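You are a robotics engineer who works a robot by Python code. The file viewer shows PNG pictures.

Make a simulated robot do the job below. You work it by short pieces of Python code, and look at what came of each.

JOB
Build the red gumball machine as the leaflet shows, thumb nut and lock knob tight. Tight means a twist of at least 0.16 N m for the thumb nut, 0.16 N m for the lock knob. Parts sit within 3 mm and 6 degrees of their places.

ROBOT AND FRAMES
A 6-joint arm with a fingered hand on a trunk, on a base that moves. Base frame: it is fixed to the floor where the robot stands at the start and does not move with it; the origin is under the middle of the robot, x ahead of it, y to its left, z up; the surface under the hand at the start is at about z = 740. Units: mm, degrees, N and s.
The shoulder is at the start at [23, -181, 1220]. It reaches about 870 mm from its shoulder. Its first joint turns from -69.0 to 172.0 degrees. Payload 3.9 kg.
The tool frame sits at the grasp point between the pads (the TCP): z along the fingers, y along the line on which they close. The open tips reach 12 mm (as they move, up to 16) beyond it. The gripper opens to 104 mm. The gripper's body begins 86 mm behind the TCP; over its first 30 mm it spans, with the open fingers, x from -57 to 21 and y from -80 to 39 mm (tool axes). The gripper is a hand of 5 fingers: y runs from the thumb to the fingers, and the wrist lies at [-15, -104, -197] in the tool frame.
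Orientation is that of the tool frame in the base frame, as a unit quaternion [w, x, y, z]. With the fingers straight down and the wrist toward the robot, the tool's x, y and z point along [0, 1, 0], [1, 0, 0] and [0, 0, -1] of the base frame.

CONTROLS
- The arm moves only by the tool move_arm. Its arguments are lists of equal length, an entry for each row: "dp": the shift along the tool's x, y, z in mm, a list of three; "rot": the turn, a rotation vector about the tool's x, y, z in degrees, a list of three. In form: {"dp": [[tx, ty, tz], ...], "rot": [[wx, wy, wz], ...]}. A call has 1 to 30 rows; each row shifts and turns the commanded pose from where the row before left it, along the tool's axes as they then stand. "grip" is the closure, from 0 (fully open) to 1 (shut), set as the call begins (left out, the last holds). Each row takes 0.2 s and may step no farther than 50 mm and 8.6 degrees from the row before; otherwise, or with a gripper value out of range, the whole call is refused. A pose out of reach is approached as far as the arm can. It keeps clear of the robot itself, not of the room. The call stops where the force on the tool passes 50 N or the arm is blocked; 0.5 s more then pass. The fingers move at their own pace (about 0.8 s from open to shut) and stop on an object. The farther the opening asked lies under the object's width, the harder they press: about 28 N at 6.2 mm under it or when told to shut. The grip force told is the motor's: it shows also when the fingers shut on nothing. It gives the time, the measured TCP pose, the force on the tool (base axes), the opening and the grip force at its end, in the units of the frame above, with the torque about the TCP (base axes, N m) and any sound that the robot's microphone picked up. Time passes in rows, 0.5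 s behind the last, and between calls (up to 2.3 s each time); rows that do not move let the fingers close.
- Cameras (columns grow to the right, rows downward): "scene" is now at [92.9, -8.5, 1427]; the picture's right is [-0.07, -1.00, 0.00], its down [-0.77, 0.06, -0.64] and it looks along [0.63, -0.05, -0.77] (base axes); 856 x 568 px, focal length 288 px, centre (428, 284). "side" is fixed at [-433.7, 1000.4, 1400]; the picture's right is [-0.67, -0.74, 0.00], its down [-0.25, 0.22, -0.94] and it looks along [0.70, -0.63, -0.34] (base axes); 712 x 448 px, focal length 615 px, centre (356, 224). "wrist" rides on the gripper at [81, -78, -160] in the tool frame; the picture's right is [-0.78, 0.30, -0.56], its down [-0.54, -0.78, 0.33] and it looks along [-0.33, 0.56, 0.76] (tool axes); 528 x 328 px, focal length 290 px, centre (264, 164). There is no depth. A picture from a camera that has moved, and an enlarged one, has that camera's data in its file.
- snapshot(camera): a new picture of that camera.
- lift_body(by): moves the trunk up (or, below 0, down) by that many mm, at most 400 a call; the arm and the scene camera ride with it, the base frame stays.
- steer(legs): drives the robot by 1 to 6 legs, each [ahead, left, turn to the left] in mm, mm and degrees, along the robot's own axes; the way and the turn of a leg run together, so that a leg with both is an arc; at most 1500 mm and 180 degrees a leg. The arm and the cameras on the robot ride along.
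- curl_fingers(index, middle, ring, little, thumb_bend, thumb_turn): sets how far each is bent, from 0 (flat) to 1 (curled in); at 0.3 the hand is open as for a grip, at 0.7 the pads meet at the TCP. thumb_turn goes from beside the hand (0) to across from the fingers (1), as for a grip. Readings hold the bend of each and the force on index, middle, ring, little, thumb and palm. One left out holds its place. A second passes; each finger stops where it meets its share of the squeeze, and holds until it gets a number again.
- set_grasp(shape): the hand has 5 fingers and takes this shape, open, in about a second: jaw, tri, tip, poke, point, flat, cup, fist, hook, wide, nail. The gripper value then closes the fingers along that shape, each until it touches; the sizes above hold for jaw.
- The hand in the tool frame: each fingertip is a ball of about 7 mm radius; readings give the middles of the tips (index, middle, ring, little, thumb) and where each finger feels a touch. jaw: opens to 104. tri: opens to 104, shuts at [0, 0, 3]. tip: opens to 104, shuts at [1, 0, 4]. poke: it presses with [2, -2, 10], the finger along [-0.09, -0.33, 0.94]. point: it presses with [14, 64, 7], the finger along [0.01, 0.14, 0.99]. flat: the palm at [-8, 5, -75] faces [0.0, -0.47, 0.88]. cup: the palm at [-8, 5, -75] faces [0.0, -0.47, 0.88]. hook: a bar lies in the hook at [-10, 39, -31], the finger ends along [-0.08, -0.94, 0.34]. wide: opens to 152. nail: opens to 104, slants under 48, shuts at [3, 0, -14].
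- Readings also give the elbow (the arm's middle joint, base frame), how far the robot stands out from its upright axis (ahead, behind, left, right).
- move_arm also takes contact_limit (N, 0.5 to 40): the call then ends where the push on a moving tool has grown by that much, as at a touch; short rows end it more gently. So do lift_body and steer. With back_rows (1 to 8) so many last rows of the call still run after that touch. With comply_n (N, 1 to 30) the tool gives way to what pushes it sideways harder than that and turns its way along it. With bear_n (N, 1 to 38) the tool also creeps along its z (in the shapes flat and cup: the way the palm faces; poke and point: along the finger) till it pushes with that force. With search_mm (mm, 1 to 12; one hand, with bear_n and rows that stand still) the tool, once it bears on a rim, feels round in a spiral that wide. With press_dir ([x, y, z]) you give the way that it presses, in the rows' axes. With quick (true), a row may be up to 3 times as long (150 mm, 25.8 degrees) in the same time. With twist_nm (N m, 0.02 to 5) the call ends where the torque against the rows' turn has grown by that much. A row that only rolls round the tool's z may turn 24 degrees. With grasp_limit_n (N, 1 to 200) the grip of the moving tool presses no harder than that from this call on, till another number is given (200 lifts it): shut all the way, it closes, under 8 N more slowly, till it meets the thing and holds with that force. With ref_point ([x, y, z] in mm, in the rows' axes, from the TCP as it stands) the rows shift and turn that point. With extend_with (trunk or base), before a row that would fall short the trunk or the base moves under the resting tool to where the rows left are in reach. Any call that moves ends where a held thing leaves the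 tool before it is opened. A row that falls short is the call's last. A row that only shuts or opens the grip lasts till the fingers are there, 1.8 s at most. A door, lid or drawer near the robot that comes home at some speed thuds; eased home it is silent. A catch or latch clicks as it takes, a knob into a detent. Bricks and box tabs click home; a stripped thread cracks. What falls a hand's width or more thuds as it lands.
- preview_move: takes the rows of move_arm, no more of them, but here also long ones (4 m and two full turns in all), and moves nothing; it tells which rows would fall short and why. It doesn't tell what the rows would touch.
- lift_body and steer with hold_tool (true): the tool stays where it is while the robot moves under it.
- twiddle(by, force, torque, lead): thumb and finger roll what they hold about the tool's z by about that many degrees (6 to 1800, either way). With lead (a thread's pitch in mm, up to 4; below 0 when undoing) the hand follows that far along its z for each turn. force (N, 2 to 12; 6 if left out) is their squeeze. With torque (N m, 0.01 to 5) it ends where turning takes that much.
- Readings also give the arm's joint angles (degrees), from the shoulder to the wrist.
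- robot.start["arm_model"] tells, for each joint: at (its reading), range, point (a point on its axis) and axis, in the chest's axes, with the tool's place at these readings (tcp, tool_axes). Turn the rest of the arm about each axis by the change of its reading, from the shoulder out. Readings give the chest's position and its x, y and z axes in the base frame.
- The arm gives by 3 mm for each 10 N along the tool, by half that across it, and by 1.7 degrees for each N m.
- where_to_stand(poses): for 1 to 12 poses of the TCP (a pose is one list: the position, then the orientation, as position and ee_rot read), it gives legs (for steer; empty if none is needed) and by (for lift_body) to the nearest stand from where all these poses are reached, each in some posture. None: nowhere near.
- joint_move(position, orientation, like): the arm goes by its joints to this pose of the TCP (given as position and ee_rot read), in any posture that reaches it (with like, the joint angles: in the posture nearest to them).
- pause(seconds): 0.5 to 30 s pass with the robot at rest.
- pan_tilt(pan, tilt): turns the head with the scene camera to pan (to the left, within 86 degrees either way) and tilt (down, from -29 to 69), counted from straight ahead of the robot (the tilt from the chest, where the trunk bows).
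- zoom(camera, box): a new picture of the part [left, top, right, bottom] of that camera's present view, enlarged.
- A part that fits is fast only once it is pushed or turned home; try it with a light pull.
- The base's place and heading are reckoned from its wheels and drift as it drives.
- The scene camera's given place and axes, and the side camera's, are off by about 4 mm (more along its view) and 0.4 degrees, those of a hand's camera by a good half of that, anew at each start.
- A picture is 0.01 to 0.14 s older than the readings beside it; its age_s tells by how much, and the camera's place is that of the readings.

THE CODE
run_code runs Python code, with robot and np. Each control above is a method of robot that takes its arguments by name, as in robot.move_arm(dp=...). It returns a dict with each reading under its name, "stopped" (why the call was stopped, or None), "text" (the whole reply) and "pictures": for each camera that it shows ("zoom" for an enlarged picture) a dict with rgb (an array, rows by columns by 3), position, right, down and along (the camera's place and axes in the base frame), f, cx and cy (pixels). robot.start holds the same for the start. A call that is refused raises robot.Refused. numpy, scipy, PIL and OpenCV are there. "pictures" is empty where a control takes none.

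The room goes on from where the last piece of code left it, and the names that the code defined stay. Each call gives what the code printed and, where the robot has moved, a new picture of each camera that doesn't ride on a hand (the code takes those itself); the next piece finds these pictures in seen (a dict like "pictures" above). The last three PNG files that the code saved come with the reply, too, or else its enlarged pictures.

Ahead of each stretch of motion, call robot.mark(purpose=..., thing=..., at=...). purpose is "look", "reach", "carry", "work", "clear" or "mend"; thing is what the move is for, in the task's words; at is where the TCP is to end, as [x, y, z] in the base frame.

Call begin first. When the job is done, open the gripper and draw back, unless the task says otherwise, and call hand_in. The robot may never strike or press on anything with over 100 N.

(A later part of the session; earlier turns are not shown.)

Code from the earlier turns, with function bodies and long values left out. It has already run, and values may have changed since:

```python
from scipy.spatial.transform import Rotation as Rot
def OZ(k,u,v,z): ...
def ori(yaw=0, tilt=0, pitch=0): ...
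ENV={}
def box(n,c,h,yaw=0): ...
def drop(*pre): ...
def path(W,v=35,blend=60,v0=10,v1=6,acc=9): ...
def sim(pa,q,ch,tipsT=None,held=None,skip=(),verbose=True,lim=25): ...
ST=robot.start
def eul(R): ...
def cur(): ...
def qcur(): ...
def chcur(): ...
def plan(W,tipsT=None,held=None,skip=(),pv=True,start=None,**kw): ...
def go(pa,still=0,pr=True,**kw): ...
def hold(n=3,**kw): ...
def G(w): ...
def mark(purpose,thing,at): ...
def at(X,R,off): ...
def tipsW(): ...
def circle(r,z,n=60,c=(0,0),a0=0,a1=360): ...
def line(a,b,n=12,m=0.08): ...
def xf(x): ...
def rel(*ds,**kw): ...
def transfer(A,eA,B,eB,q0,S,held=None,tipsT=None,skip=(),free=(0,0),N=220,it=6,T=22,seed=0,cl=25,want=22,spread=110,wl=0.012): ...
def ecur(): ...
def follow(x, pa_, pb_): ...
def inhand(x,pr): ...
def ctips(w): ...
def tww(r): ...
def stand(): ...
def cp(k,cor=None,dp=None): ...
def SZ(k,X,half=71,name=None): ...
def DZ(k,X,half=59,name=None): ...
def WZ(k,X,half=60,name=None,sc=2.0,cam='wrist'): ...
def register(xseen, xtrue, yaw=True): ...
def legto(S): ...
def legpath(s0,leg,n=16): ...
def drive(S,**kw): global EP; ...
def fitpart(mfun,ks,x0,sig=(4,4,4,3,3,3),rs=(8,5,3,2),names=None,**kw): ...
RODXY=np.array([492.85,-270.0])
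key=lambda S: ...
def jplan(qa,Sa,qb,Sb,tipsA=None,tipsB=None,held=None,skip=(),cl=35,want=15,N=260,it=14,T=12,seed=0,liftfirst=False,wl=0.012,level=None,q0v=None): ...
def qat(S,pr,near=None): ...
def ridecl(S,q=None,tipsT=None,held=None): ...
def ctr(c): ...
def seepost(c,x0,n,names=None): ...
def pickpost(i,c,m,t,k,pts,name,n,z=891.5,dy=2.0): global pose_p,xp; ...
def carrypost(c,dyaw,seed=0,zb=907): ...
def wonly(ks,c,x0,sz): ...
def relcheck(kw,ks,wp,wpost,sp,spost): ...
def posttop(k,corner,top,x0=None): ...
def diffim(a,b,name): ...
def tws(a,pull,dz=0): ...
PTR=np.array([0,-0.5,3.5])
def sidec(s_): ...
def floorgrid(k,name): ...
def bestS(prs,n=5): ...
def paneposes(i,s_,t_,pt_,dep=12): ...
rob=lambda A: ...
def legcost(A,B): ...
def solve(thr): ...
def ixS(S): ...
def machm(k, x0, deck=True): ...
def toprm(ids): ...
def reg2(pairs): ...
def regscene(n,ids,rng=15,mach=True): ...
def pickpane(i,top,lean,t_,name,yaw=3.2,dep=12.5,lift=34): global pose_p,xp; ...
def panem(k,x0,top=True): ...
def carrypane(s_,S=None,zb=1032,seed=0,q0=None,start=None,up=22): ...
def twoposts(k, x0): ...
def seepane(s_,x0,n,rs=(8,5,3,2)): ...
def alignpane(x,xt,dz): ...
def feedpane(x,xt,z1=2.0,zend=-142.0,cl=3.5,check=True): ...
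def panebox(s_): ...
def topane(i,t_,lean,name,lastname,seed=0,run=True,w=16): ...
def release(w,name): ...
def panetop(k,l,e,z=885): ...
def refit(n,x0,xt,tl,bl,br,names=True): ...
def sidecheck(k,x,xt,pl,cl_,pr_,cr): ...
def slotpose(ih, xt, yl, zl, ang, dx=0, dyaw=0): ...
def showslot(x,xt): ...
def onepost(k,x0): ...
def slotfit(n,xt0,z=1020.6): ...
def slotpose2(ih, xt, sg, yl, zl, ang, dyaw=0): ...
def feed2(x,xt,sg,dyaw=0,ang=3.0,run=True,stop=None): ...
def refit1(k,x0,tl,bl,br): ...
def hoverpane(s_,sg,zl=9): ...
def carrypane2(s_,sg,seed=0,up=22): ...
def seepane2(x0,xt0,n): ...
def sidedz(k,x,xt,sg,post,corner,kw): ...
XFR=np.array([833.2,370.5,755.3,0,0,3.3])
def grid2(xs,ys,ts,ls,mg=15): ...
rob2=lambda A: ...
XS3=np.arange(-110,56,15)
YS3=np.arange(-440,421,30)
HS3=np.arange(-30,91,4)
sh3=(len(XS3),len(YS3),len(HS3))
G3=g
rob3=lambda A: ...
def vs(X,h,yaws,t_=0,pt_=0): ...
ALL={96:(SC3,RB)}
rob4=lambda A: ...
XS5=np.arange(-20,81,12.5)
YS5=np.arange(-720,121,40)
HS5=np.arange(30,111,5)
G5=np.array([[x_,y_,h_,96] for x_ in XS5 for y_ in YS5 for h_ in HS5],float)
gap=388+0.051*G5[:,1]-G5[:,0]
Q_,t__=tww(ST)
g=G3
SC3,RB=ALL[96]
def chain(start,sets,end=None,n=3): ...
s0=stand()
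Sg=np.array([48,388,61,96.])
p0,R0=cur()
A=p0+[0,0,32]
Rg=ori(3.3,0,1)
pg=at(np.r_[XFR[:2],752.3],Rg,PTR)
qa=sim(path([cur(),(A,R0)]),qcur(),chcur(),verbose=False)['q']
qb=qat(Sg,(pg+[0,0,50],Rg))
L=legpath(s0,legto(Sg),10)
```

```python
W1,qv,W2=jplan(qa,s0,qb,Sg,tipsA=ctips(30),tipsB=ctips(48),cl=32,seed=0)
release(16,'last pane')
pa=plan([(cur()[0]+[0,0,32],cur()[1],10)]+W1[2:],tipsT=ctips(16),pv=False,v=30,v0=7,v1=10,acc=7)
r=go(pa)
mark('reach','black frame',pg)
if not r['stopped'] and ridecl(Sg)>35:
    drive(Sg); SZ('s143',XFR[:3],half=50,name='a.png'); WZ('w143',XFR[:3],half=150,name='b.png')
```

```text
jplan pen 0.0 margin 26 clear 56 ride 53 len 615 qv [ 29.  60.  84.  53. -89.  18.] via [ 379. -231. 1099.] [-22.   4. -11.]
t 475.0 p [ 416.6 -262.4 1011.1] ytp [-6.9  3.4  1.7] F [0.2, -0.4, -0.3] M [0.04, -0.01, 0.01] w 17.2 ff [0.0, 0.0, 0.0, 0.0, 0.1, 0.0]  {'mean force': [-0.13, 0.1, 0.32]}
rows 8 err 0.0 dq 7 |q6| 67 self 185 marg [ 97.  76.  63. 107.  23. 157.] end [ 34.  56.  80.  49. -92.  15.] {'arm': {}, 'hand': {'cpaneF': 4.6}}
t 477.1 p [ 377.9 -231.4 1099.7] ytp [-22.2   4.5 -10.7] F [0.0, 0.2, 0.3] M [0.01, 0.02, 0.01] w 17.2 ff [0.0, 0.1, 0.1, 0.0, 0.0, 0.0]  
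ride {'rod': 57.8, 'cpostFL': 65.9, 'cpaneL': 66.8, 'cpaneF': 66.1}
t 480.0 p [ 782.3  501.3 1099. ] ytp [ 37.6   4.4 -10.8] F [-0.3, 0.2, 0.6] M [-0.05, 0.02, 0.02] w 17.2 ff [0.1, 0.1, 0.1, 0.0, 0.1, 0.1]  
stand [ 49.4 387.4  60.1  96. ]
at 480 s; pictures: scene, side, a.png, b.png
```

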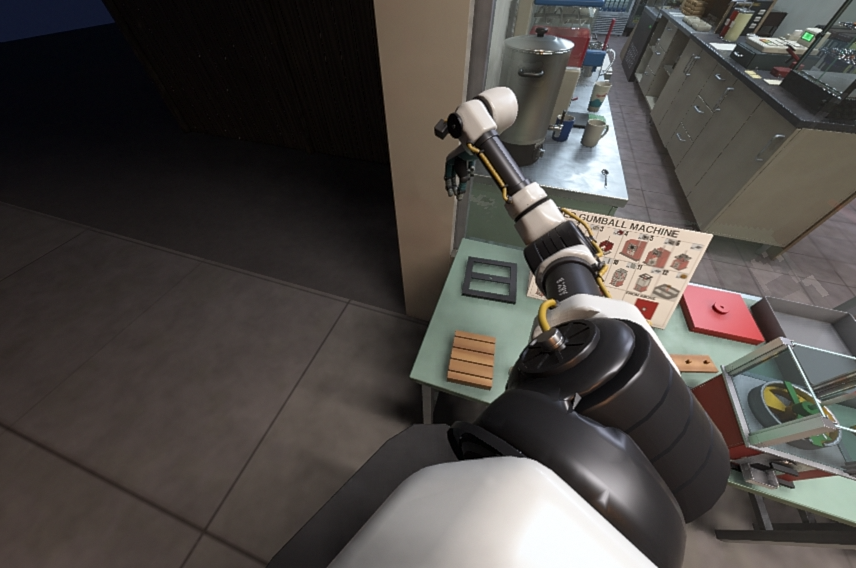

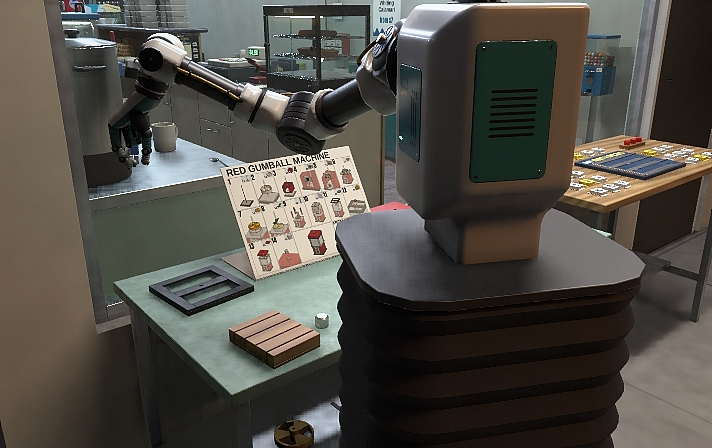

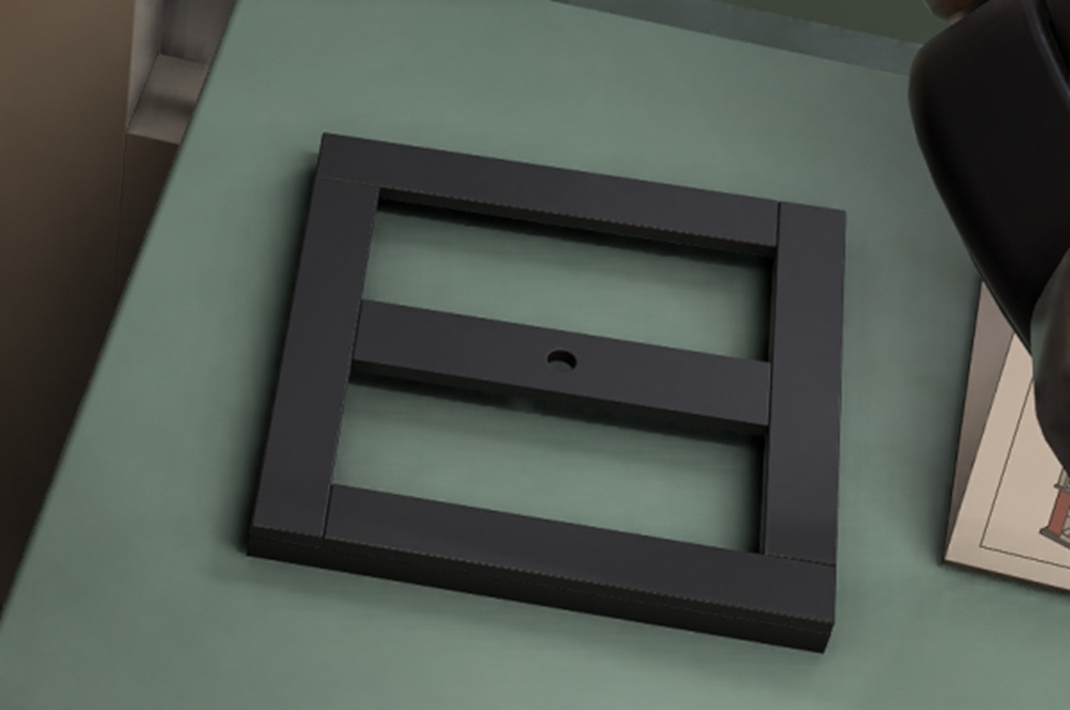

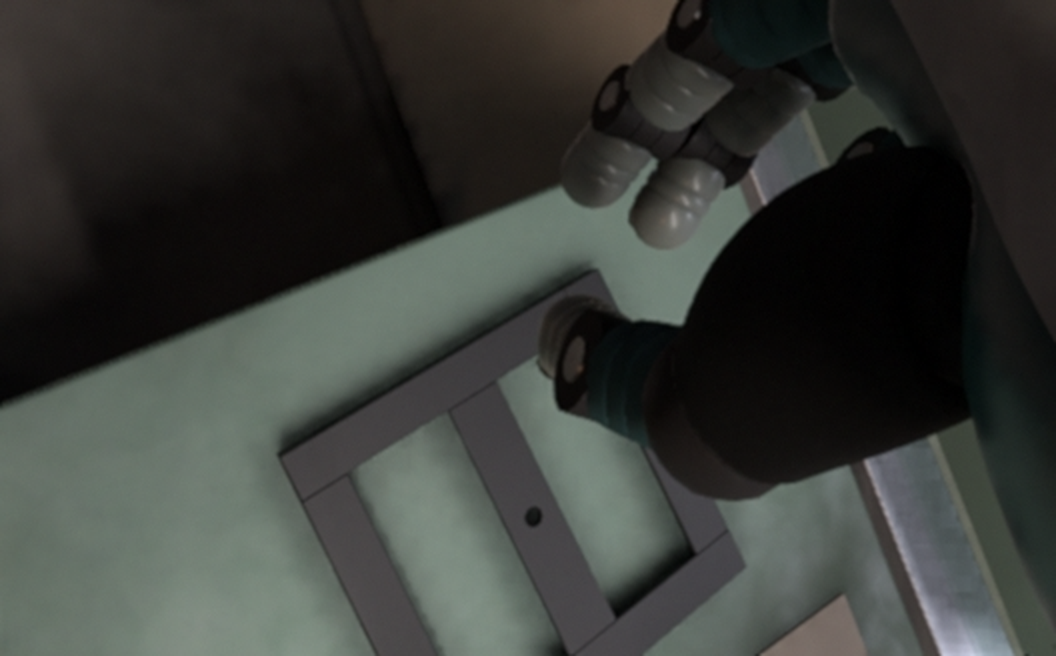

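```python
FH=91.0; FI=68.0; FB=13.65; FHOLE=5.0
def framem(k,x0):
    # origin: middle of the top face
    t,R=xf(x0); c=R.T@(cp(k)['position']-t); L=[]
    V=np.array([[1,1],[-1,1],[-1,-1],[1,-1]])*FH
    for j in range(4):
        m_=(V[j]+V[(j+1)%4])/2; z=-15.2 if (c[:2]-m_)@m_>0 else 0
        L.append(line([*V[j],z],[*V[(j+1)%4],z],12,.05))
    for sx in (1,-1):
        for xx,nx in ((sx*FB,sx),(sx*FI,-sx)):
            z=-5.4 if (c[0]-xx)*nx>0 else 0; L.append(line([xx,-FI,z],[xx,FI,z],12,.06))
        for sy in (1,-1):
            z=-5.4 if (c[1]-sy*FI)*-sy>0 else 0; L.append(line([sx*FB,sy*FI,z],[sx*FI,sy*FI,z],5,.15))
    L.append(circle(FHOLE,0,16)); return L
A_=np.array([OZ('s143',*a,755.3) for a in [(324,133),(846,211),(833,623),(251,526)]]); print(A_.mean(0),OZ('s143',562,359,755.3),OZ('w143',533,516,755.3),np.degrees(np.arctan2(*(A_[0]+A_[1]-A_[2]-A_[3])[[1,0]])))
xs=fitpart(framem,['s143'],np.r_[A_.mean(0),0,0,3.3],(3,3,.01,.01,.01,1),rs=(5,3,2)); xw=fitpart(framem,['w143'],xs,(3,3,.01,.01,.01,1),rs=(6,4,3,2))
register(xs,XFR,yaw=False)
Rg=ori(xs[5],0,1); pg=at(np.r_[XFR[:2],752.3],Rg,PTR)
W=transfer(cur()[0],ecur(),pg+[0,0,38],eul(Rg),qcur(),chcur(),tipsT=ctips(46),free=(3,3),cl=28,spread=40,wl=0.03,want=16,it=8)
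pa=plan(W[1:],tipsT=ctips(46),pv=True,v=40,v0=10,v1=5,acc=7); print(pa[0][::2].round().T)
```

```text
[832.49 361.52 755.3 ] [833.65 361.43 755.3 ] [831.68 361.02 755.3 ] 2.4738214838654513
fit [832.4  361.32 755.3    0.    -0.22   2.63] sd [0.05 0.05 0.01 0.01 0.04 0.04] n 115 inl 0.84
fit [831.55 360.97 755.3    0.    -0.22   2.67] sd [0.14 0.13 0.01 0.01 0.01 0.13] n 88 inl 0.82
frame mended by [0.8 9.2] 0.00 deg
transfer: margin 24 clear 34 len 452 end [ 11.  43.  49.  17. -39.  46.]
rows 13 err 0.0 dq 6 |q6| 39 self 132 marg [ 73.  66.  47. 113.  24. 126.] end [ 11.  43.  49.  17. -39.  46.] {'arm': {}, 'hand': {'frame': 23.5}}
preview: every row is in reach
fingertips at the last pose, as now bent (base frame): [[854.0, 372.0, 790.0], [855.0, 354.0, 790.0], [832.0, 337.0, 849.0], [831.0, 326.0, 855.0], [823.0, 362.0, 790.0]]
[[ 783.  789.  800.  812.  822.  829.  833.]
 [ 511.  499.  477.  448.  416.  390.  374.]
 [1099. 1070. 1019.  952.  884.  831.  801.]]
at 480 s; pictures: scene, side
```

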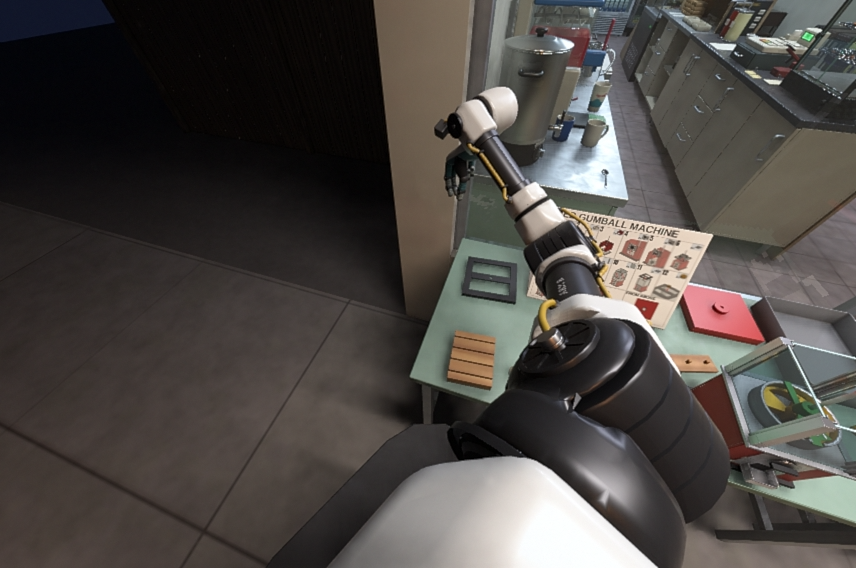

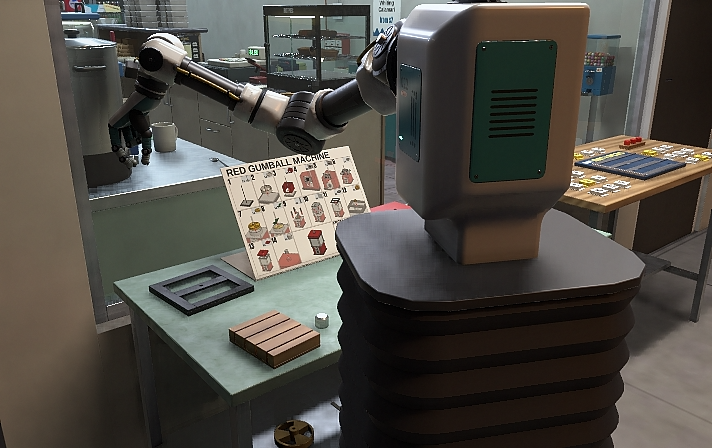

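```python
import inspect
print(cur()[0],ecur(),stand()); print(pa[0].round(0)); print(pg,eul(Rg),XFR,xs)
print({k:(np.round(v,0) if not isinstance(v,(tuple,list)) else v) for k,v in ENV.items()} if isinstance(ENV,dict) else ENV)
```

```text
[ 783.1   510.53 1099.  ] [ 37.64   4.41 -10.77] [ 50.2  396.54  60.06  96.  ]
[[ 783.  511. 1099.]
 [ 786.  506. 1088.]
 [ 789.  499. 1070.]
 [ 794.  489. 1048.]
 [ 800.  477. 1019.]
 [ 806.  463.  986.]
 [ 812.  448.  952.]
 [ 817.  432.  918.]
 [ 822.  416.  884.]
 [ 826.  402.  855.]
 [ 829.  390.  831.]
 [ 831.  381.  813.]
 [ 833.  374.  801.]
 [ 834.  371.  794.]]
[833.64 370.52 755.81] [ 2.63 -0.    1.  ] [833.2 370.5 755.3   0.    0.    3.3] [832.4  361.32 755.3    0.    -0.22   2.63]
{'table': ('b', array([ 695., -125.,  720.]), array([312., 655.,  20.]), -2.9), 'base': ('b', array([ 492.97, -270.33,  747.  ]), array([90., 90.,  7.]), -3.5), 'basestep': ('b', array([ 492.97, -270.33,  757.  ]), array([75., 75.,  5.]), -3.5), 'rod': ('c', array([ 492.97, -270.33]), 4, 760, 1084), 'nut': ('c', array([ 579.1, -573.6]), 13.5, 740, 752), 'lid': ('b', array([ 880. , -348.5,  753. ]), array([91., 91., 13.]), -0.6), 'lidboss': ('c', array([ 879.5, -348.5]), 20, 740, 781.5), 'tray': ('b', array([ 795., -575.,  769.]), array([150., 105.,  29.]), -3), 'prack': ('b', array([ 656.1, -187.3,  745. ]), array([ 25., 100.,   5.]), 13.9), 'knob': ('c', array([504.3, 258.8]), 14, 740, 764), 'frame': ('b', array([833.2, 370.5, 747.6]), array([91. , 91. ,  7.7]), 3.3), 'panerack': ('b', array([505., 379., 753.]), array([76., 62., 13.]), 3), 'leaf0': ('b', array([838.92,  28.  , 762.25]), array([ 55., 210.,  23.]), -3), 'leaf1': ('b', array([862.75,  28.  , 806.75]), array([ 55., 210.,  23.]), -3), 'leaf2': ('b', array([886.58,  28.  , 851.25]),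 array([ 55., 210.,  23.]), -3), 'leaf3': ('b', array([910.42,  28.  , 895.75]), array([ 55., 210.,  23.]), -3), 'leaf4': ('b', array([934.25,  28.  , 940.25]), array([ 55., 210.,  23.]), -3), 'leaf5': ('b', array([958.08,  28.  , 984.75]), array([ 55., 210.,  23.]), -3), 'table2': ('b', array([  750., -1500.,   720.]), array([310., 600.,  20.]), -2.9), 'body': ('b', array([ 492.84, -270.03,  815.  ]), array([80., 80., 60.]), -3.5), 'bodyfront': ('b', array([ 393.03, -263.93,  815.  ]), array([20., 42., 50.]), -3.5), 'deck': ('b', array([ 492.84, -270.03,  877.3 ]), array([90. , 90. ,  2.7]), -3.5), 'deckring': ('t', array([ 492.84, -270.03]), 57.5, 62.6, 880, 914), 'deckpeg0': ('b', array([ 575.99, -196.47,  889.  ]), array([4., 4., 9.]), -3.5), 'deckpeg1': ('b', array([ 419.28, -186.88,  889.  ]), array([4., 4., 9.]), -3.5), 'deckpeg2': ('b', array([ 409.69, -343.59,  889.  ]), array([4., 4., 9.]), -3.5), 'deckpeg3': ('b', array([ 566.4 , -353.18,  889.  ]), array([4., 4., 9.]), -3.5), 'wheelon': ('c', array([ 492.85, -270.  ]), 55, 880, 899), 'wheelonhub': ('c', array([ 492.85, -270.  ]), 13, 880, 914), 'brushon': ('c', array([ 492.85, -270.  ]), 13, 914, 936), 'brushonfan': ('b', array([ 492.84, -270.03,  918.  ]), array([64., 30.,  3.]), -3.5), 'cpostFR': ('b', array([ 413.61, -340.12,  950.7 ]), array([11.7, 11.7, 70.5]), 86.5), 'cpostFL': ('b', array([ 422.75, -190.8 ,  950.7 ]), array([11.7, 11.7, 70.5]), -3.5), 'cpostBL': ('b', array([ 572.07, -199.94,  950.7 ]), array([11.7, 11.7, 70.5]), -93.5), 'cpostBR': ('b', array([ 562.93, -349.26,  950.7 ]), array([11.7, 11.7, 70.5]), 176.5), 'cpaneR': ('b', array([ 488.16, -347.96,  949.7 ]), array([ 1.5, 69. , 69.5]), -93.5), 'cpaneB': ('b', array([ 570.86, -274.54,  949.7 ]), array([ 1.5, 69. , 69.5]), -3.5), 'cpaneL':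 ('b', array([ 497.44, -191.84,  949.7 ]), array([ 1.5, 69. , 69.5]), -93.5), 'cpaneF': ('b', array([ 414.74, -265.26,  949.7 ]), array([ 1.5, 69. , 69.5]), -3.5)}
at 480 s; pictures: none, as the robot has not moved
```

```python
mark('reach','black frame',pg)
go(pa,grip=G(46))
WZ('w144',XFR[:3],half=150,name='a.png')
SZ('s144',XFR[:3],half=70,name='b.png')
x=fitpart(framem,['w144'],np.r_[XFR[:5],2.63],names={'w144':'o1.png'}); print(x)
```

```text
t 483.8 p [835.4 370.  793.2] ytp [2.5 0.1 0.8] F [-0.4, 0.4, -0.6] M [-0.02, -0.01, 0.02] w 46.1 ff [0.0, 0.0, 0.0, 0.0, 0.0, 0.0]  
fit [833.7  371.51 757.12   0.92   0.26   2.95] sd [0.12 0.13 0.28 0.21 0.28 0.14] n 50 inl 0.84
[833.7  371.51 757.12   0.92   0.26   2.95]
at 484 s; pictures: scene, side, a.png, b.png, o1.png
```

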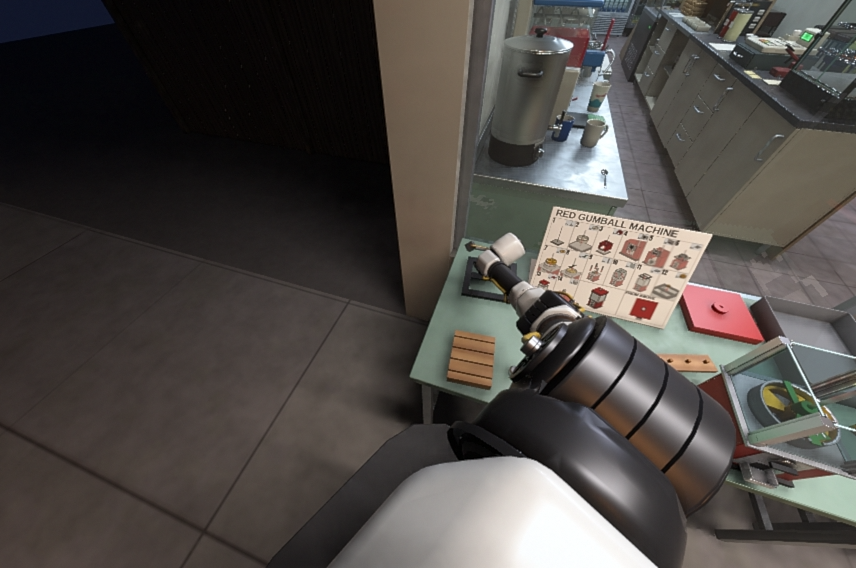

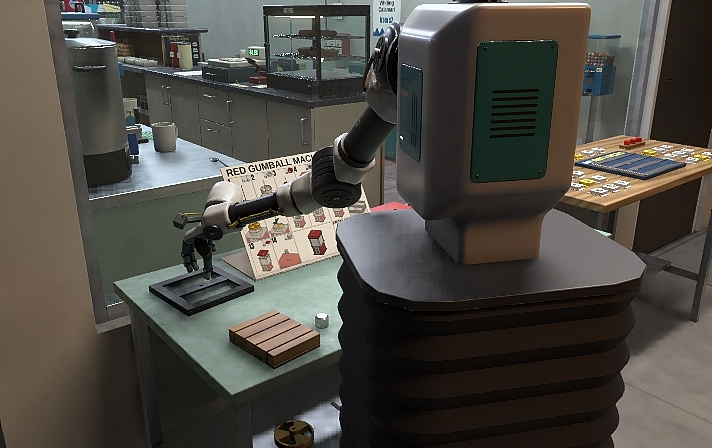

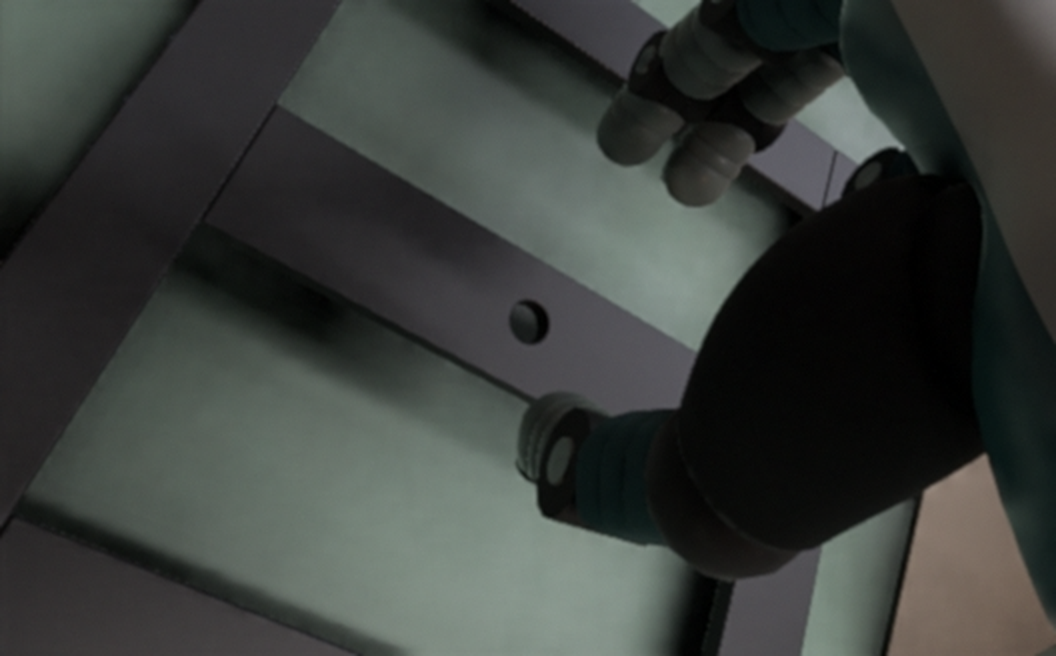

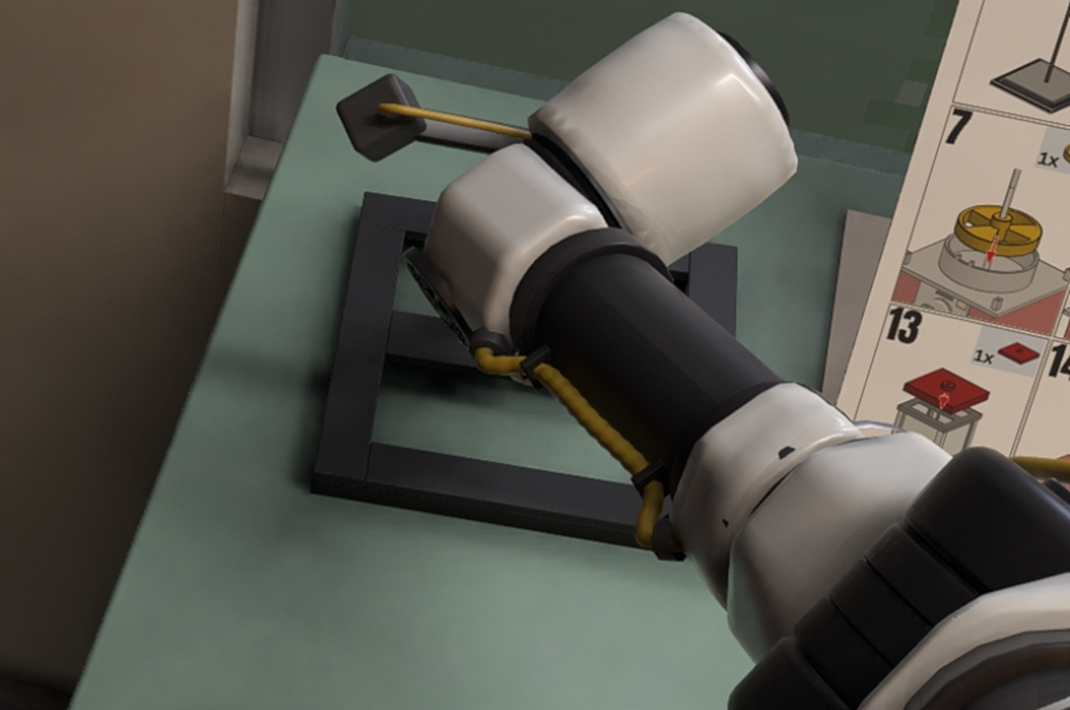

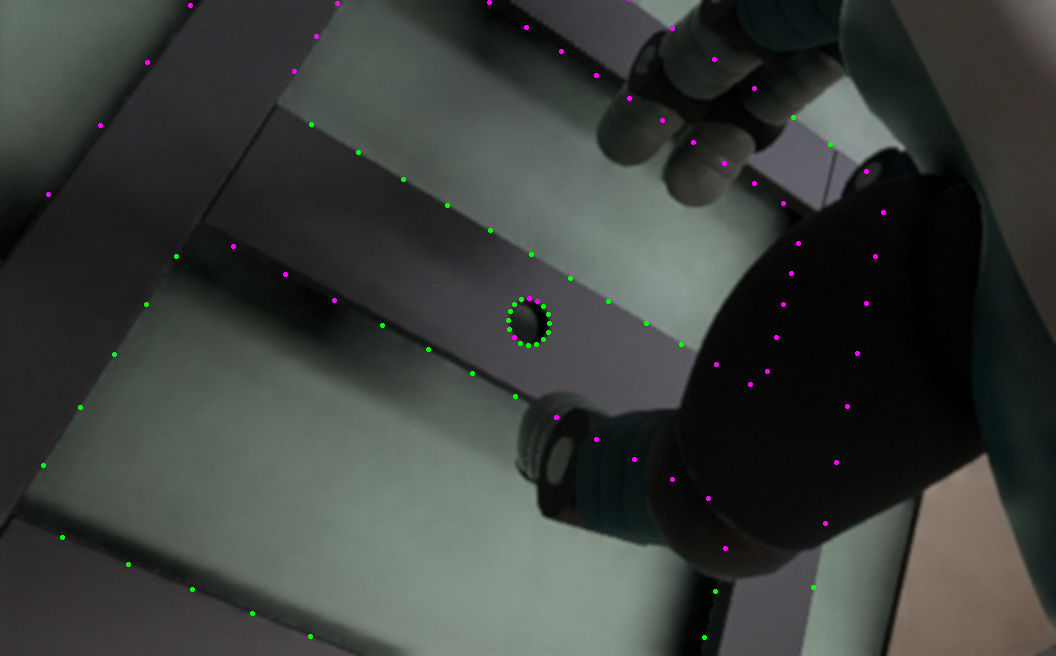

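```python
x2=fitpart(framem,['w144'],np.r_[XFR[:2],756,0,0,2.8],sig=(4,4,.05,.1,.1,2)); print(x2)
Rg=ori(x2[5],0,1); pg=at([x2[0],x2[1],752.9],Rg,PTR); print(pg,pg-cur()[0])
r=go(path([cur(),(pg+[0,0,14],Rg,10),(pg,Rg)],v=10,v0=6,v1=3,acc=4),contact_limit=5)
print(tipsW().round(1))
WZ('w145',XFR[:3],half=150,name='a.png')
x=fitpart(framem,['w145'],x2,names={'w145':'o1.png'}); print(x)
DZ('d145',XFR[:3],half=40,name='b.png')
```

```text
fit [834.19 371.1  755.99   0.07   0.01   2.53] sd [0.1  0.08 0.05 0.16 0.09 0.1 ] n 52 inl 0.83
[834.19 371.1  755.99   0.07   0.01   2.53]
[834.63 371.12 756.41] [ -0.75   1.17 -36.79]
t 485.7 p [835.5 371.6 757.5] ytp [ 2.6 -0.1  1.2] F [-0.8, 0.5, 0.1] M [0.01, 0.0, -0.01] w 46.1 ff [0.0, 0.0, 0.0, 0.0, 0.0, 0.0]  
[[864.6 382.3 753.9]
 [866.3 363.  753.6]
 [827.8 345.9 813.7]
 [826.7 335.1 819. ]
 [804.6 370.  753.1]]
fit [834.41 371.15 756.06   0.19   0.08   2.65] sd [0.15 0.12 0.22 0.15 0.26 0.14] n 47 inl 0.81
[834.41 371.15 756.06   0.19   0.08   2.65]
at 486 s; pictures: scene, side, a.png, o1.png, b.png
```

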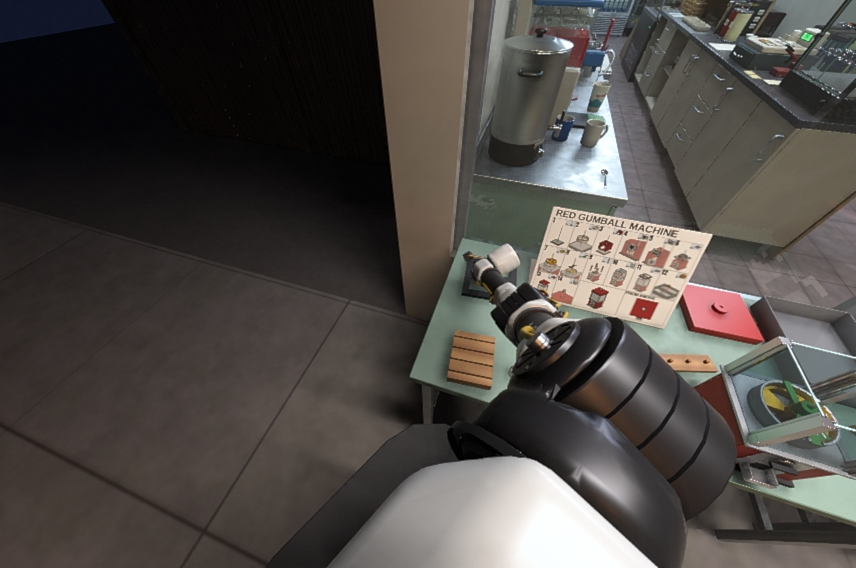

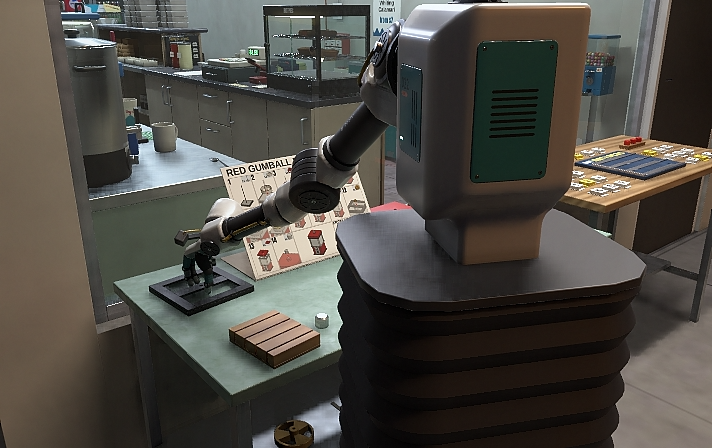

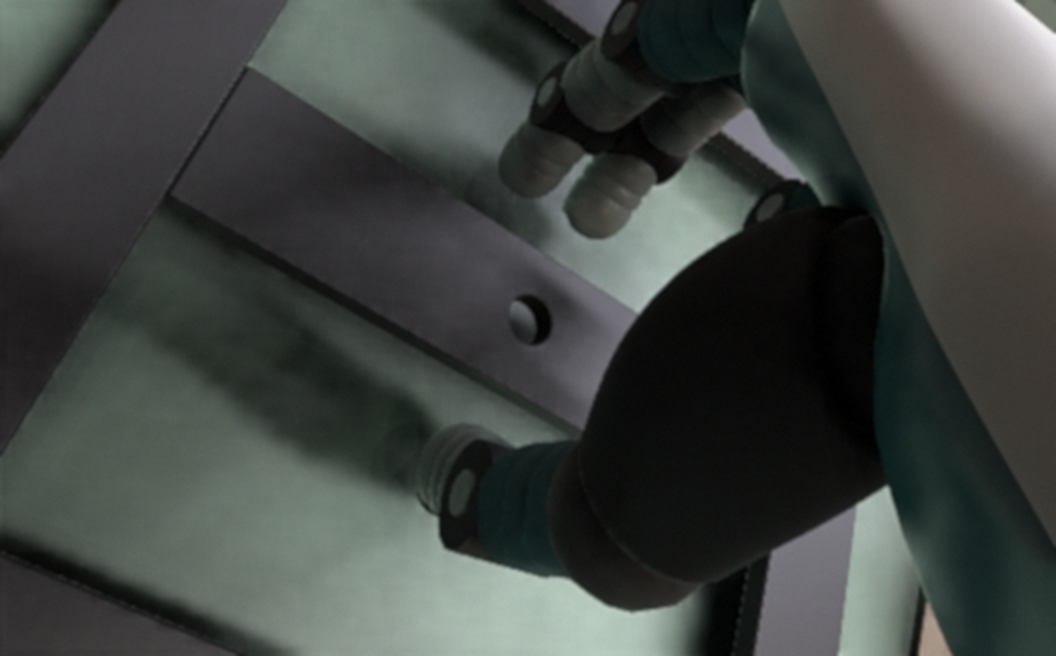

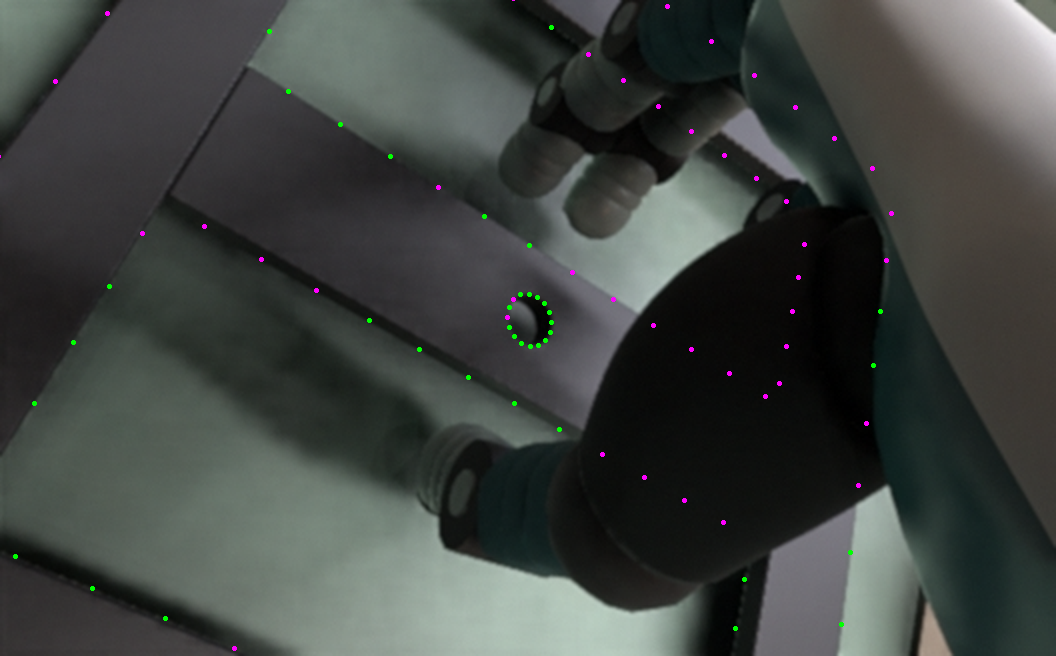

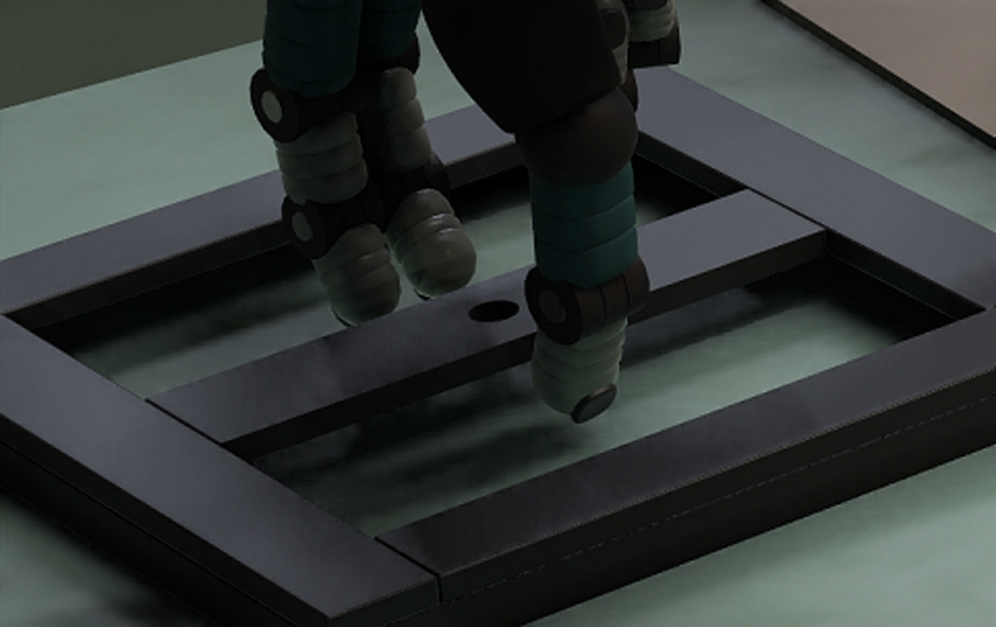

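```python
r=hold(1,grip=1.0,grasp_limit_n=16)
print(tipsW().round(1), ST['touch'])
WZ('w146',XFR[:3],half=150,name='a.png')
x=fitpart(framem,['w146'],x,names={'w146':'o1.png'}); print(x)
DZ('d146',XFR[:3],half=40,name='b.png')
```

```text
t 487.3 p [835.4 371.6 757.7] ytp [ 2.6 -0.3  1.2] F [-0.3, -0.1, 0.7] M [-0.02, 0.03, 0.0] w 24.2 ff [6.1, 3.9, 0.0, 0.0, 10.3, 0.1]  {'mean force': [0.34, 0.1, 0.14]}
[[852.3 380.2 754.4]
 [853.4 363.4 755.2]
 [828.  346.6 814.6]
 [828.7 335.5 822.3]
 [814.9 370.2 754.2]] [[7.6, 11.7, 3.9], [-9.4, 12.0, 2.5], None, None, [0.7, -16.2, 3.0]]
fit [833.66 370.91 755.96   0.16  -0.06   2.72] sd [0.14 0.1  0.22 0.14 0.18 0.12] n 46 inl 0.85
[833.66 370.91 755.96   0.16  -0.06   2.72]
at 487 s; pictures: scene, side, a.png, o1.png, b.png
```

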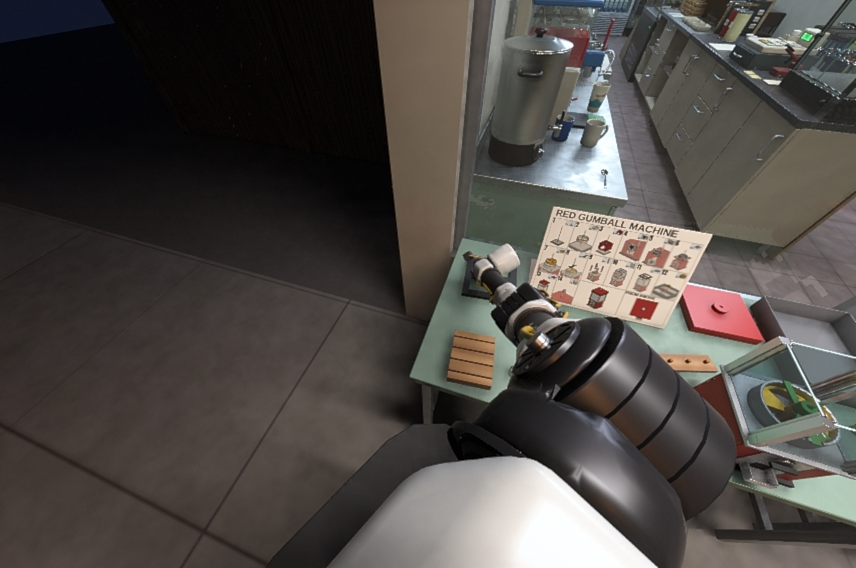

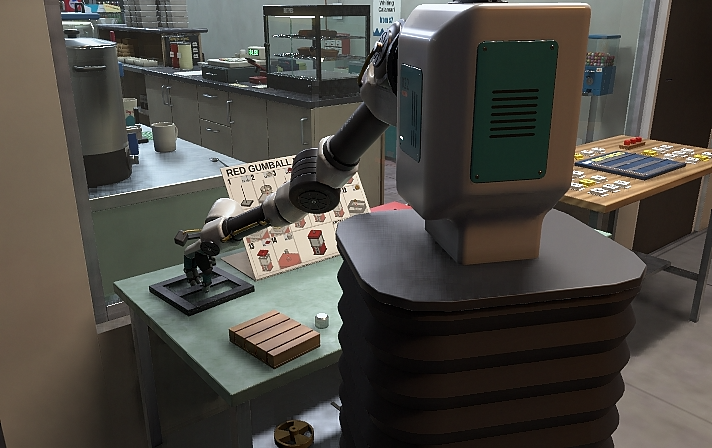

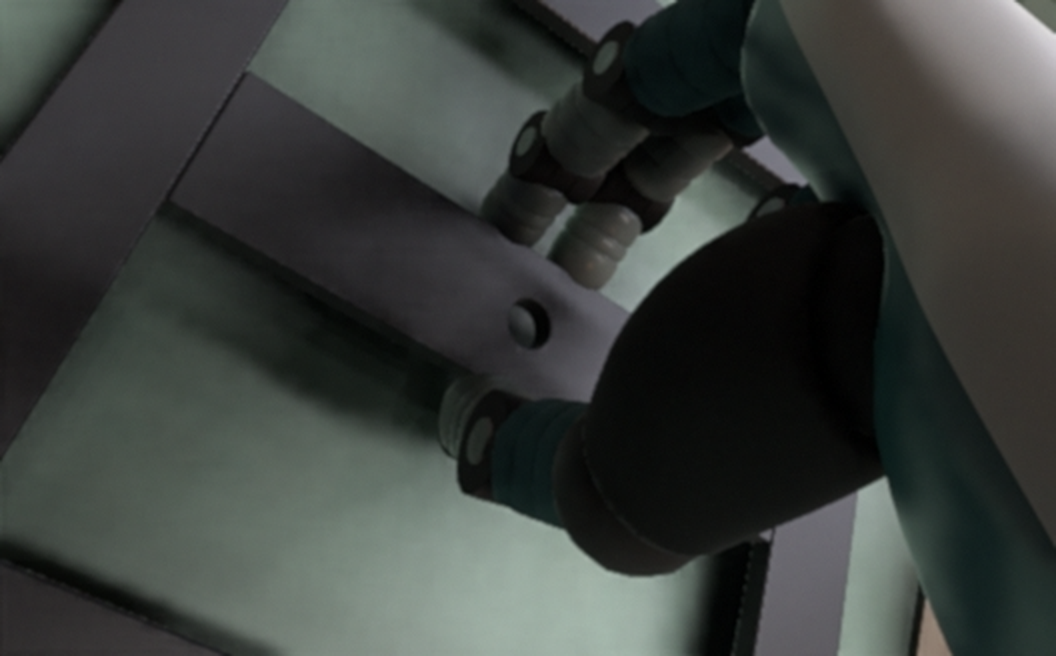

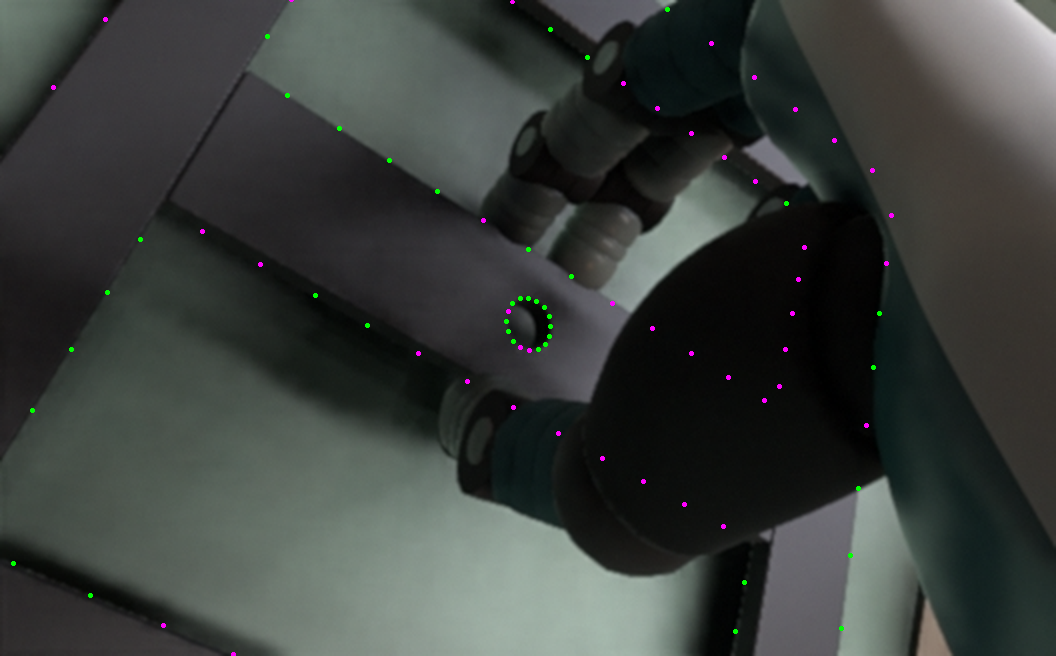

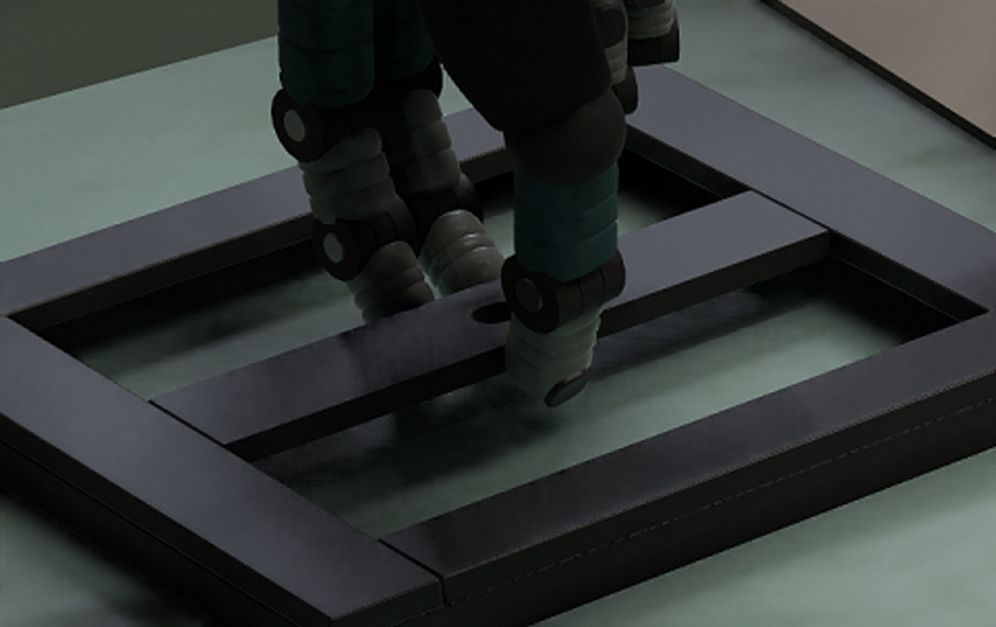

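```python
XF0=x.copy(); PR0=cur(); ih0=inhand(x,cur()); print(ih0[0],Rot.from_matrix(ih0[1]).as_rotvec(degrees=True))
mark('carry','black frame',[*RODXY,1027])
drop('frame')
r=go(rel([0,0,45],v=12,v0=3,v1=6,acc=3))
print(ST['touch'])
x0=follow(x,PR0,cur()); WZ('w147',x0[:3],half=150,name='a.png')
x=fitpart(framem,['w147'],x0,names={'w147':'o1.png'}); print(x-x0)
DZ('d147',x0[:3],half=60,name='b.png')
print(g.shape,g.min(0),g.max(0))
```

```text
[-0.56 -1.77  1.7 ] [-126.6  -126.39   -0.79]
t 488.9 p [833.6 371.9 801.2] ytp [ 2.5 -0.   1.3] F [-1.6, -0.5, -1.7] M [0.02, -0.01, 0.02] w 21.2 ff [8.2, 6.0, 0.0, 0.1, 14.1, 0.0]  
[[8.5, 12.4, 3.6], [-8.7, 12.4, 3.4], None, None, [-0.3, -16.1, 3.0]]
fit [831.8  369.93 802.03  -1.16   2.86   3.48] sd [0.12 0.1  0.25 0.18 0.18 0.11] n 52 inl 0.75
[-0.06 -1.37  2.57 -1.56  2.99  0.83]
(10788, 4) [-110. -440.  -30.   96.] [ 55. 400.  90.  96.]
at 489 s; pictures: scene, side, a.png, o1.png, b.png
```

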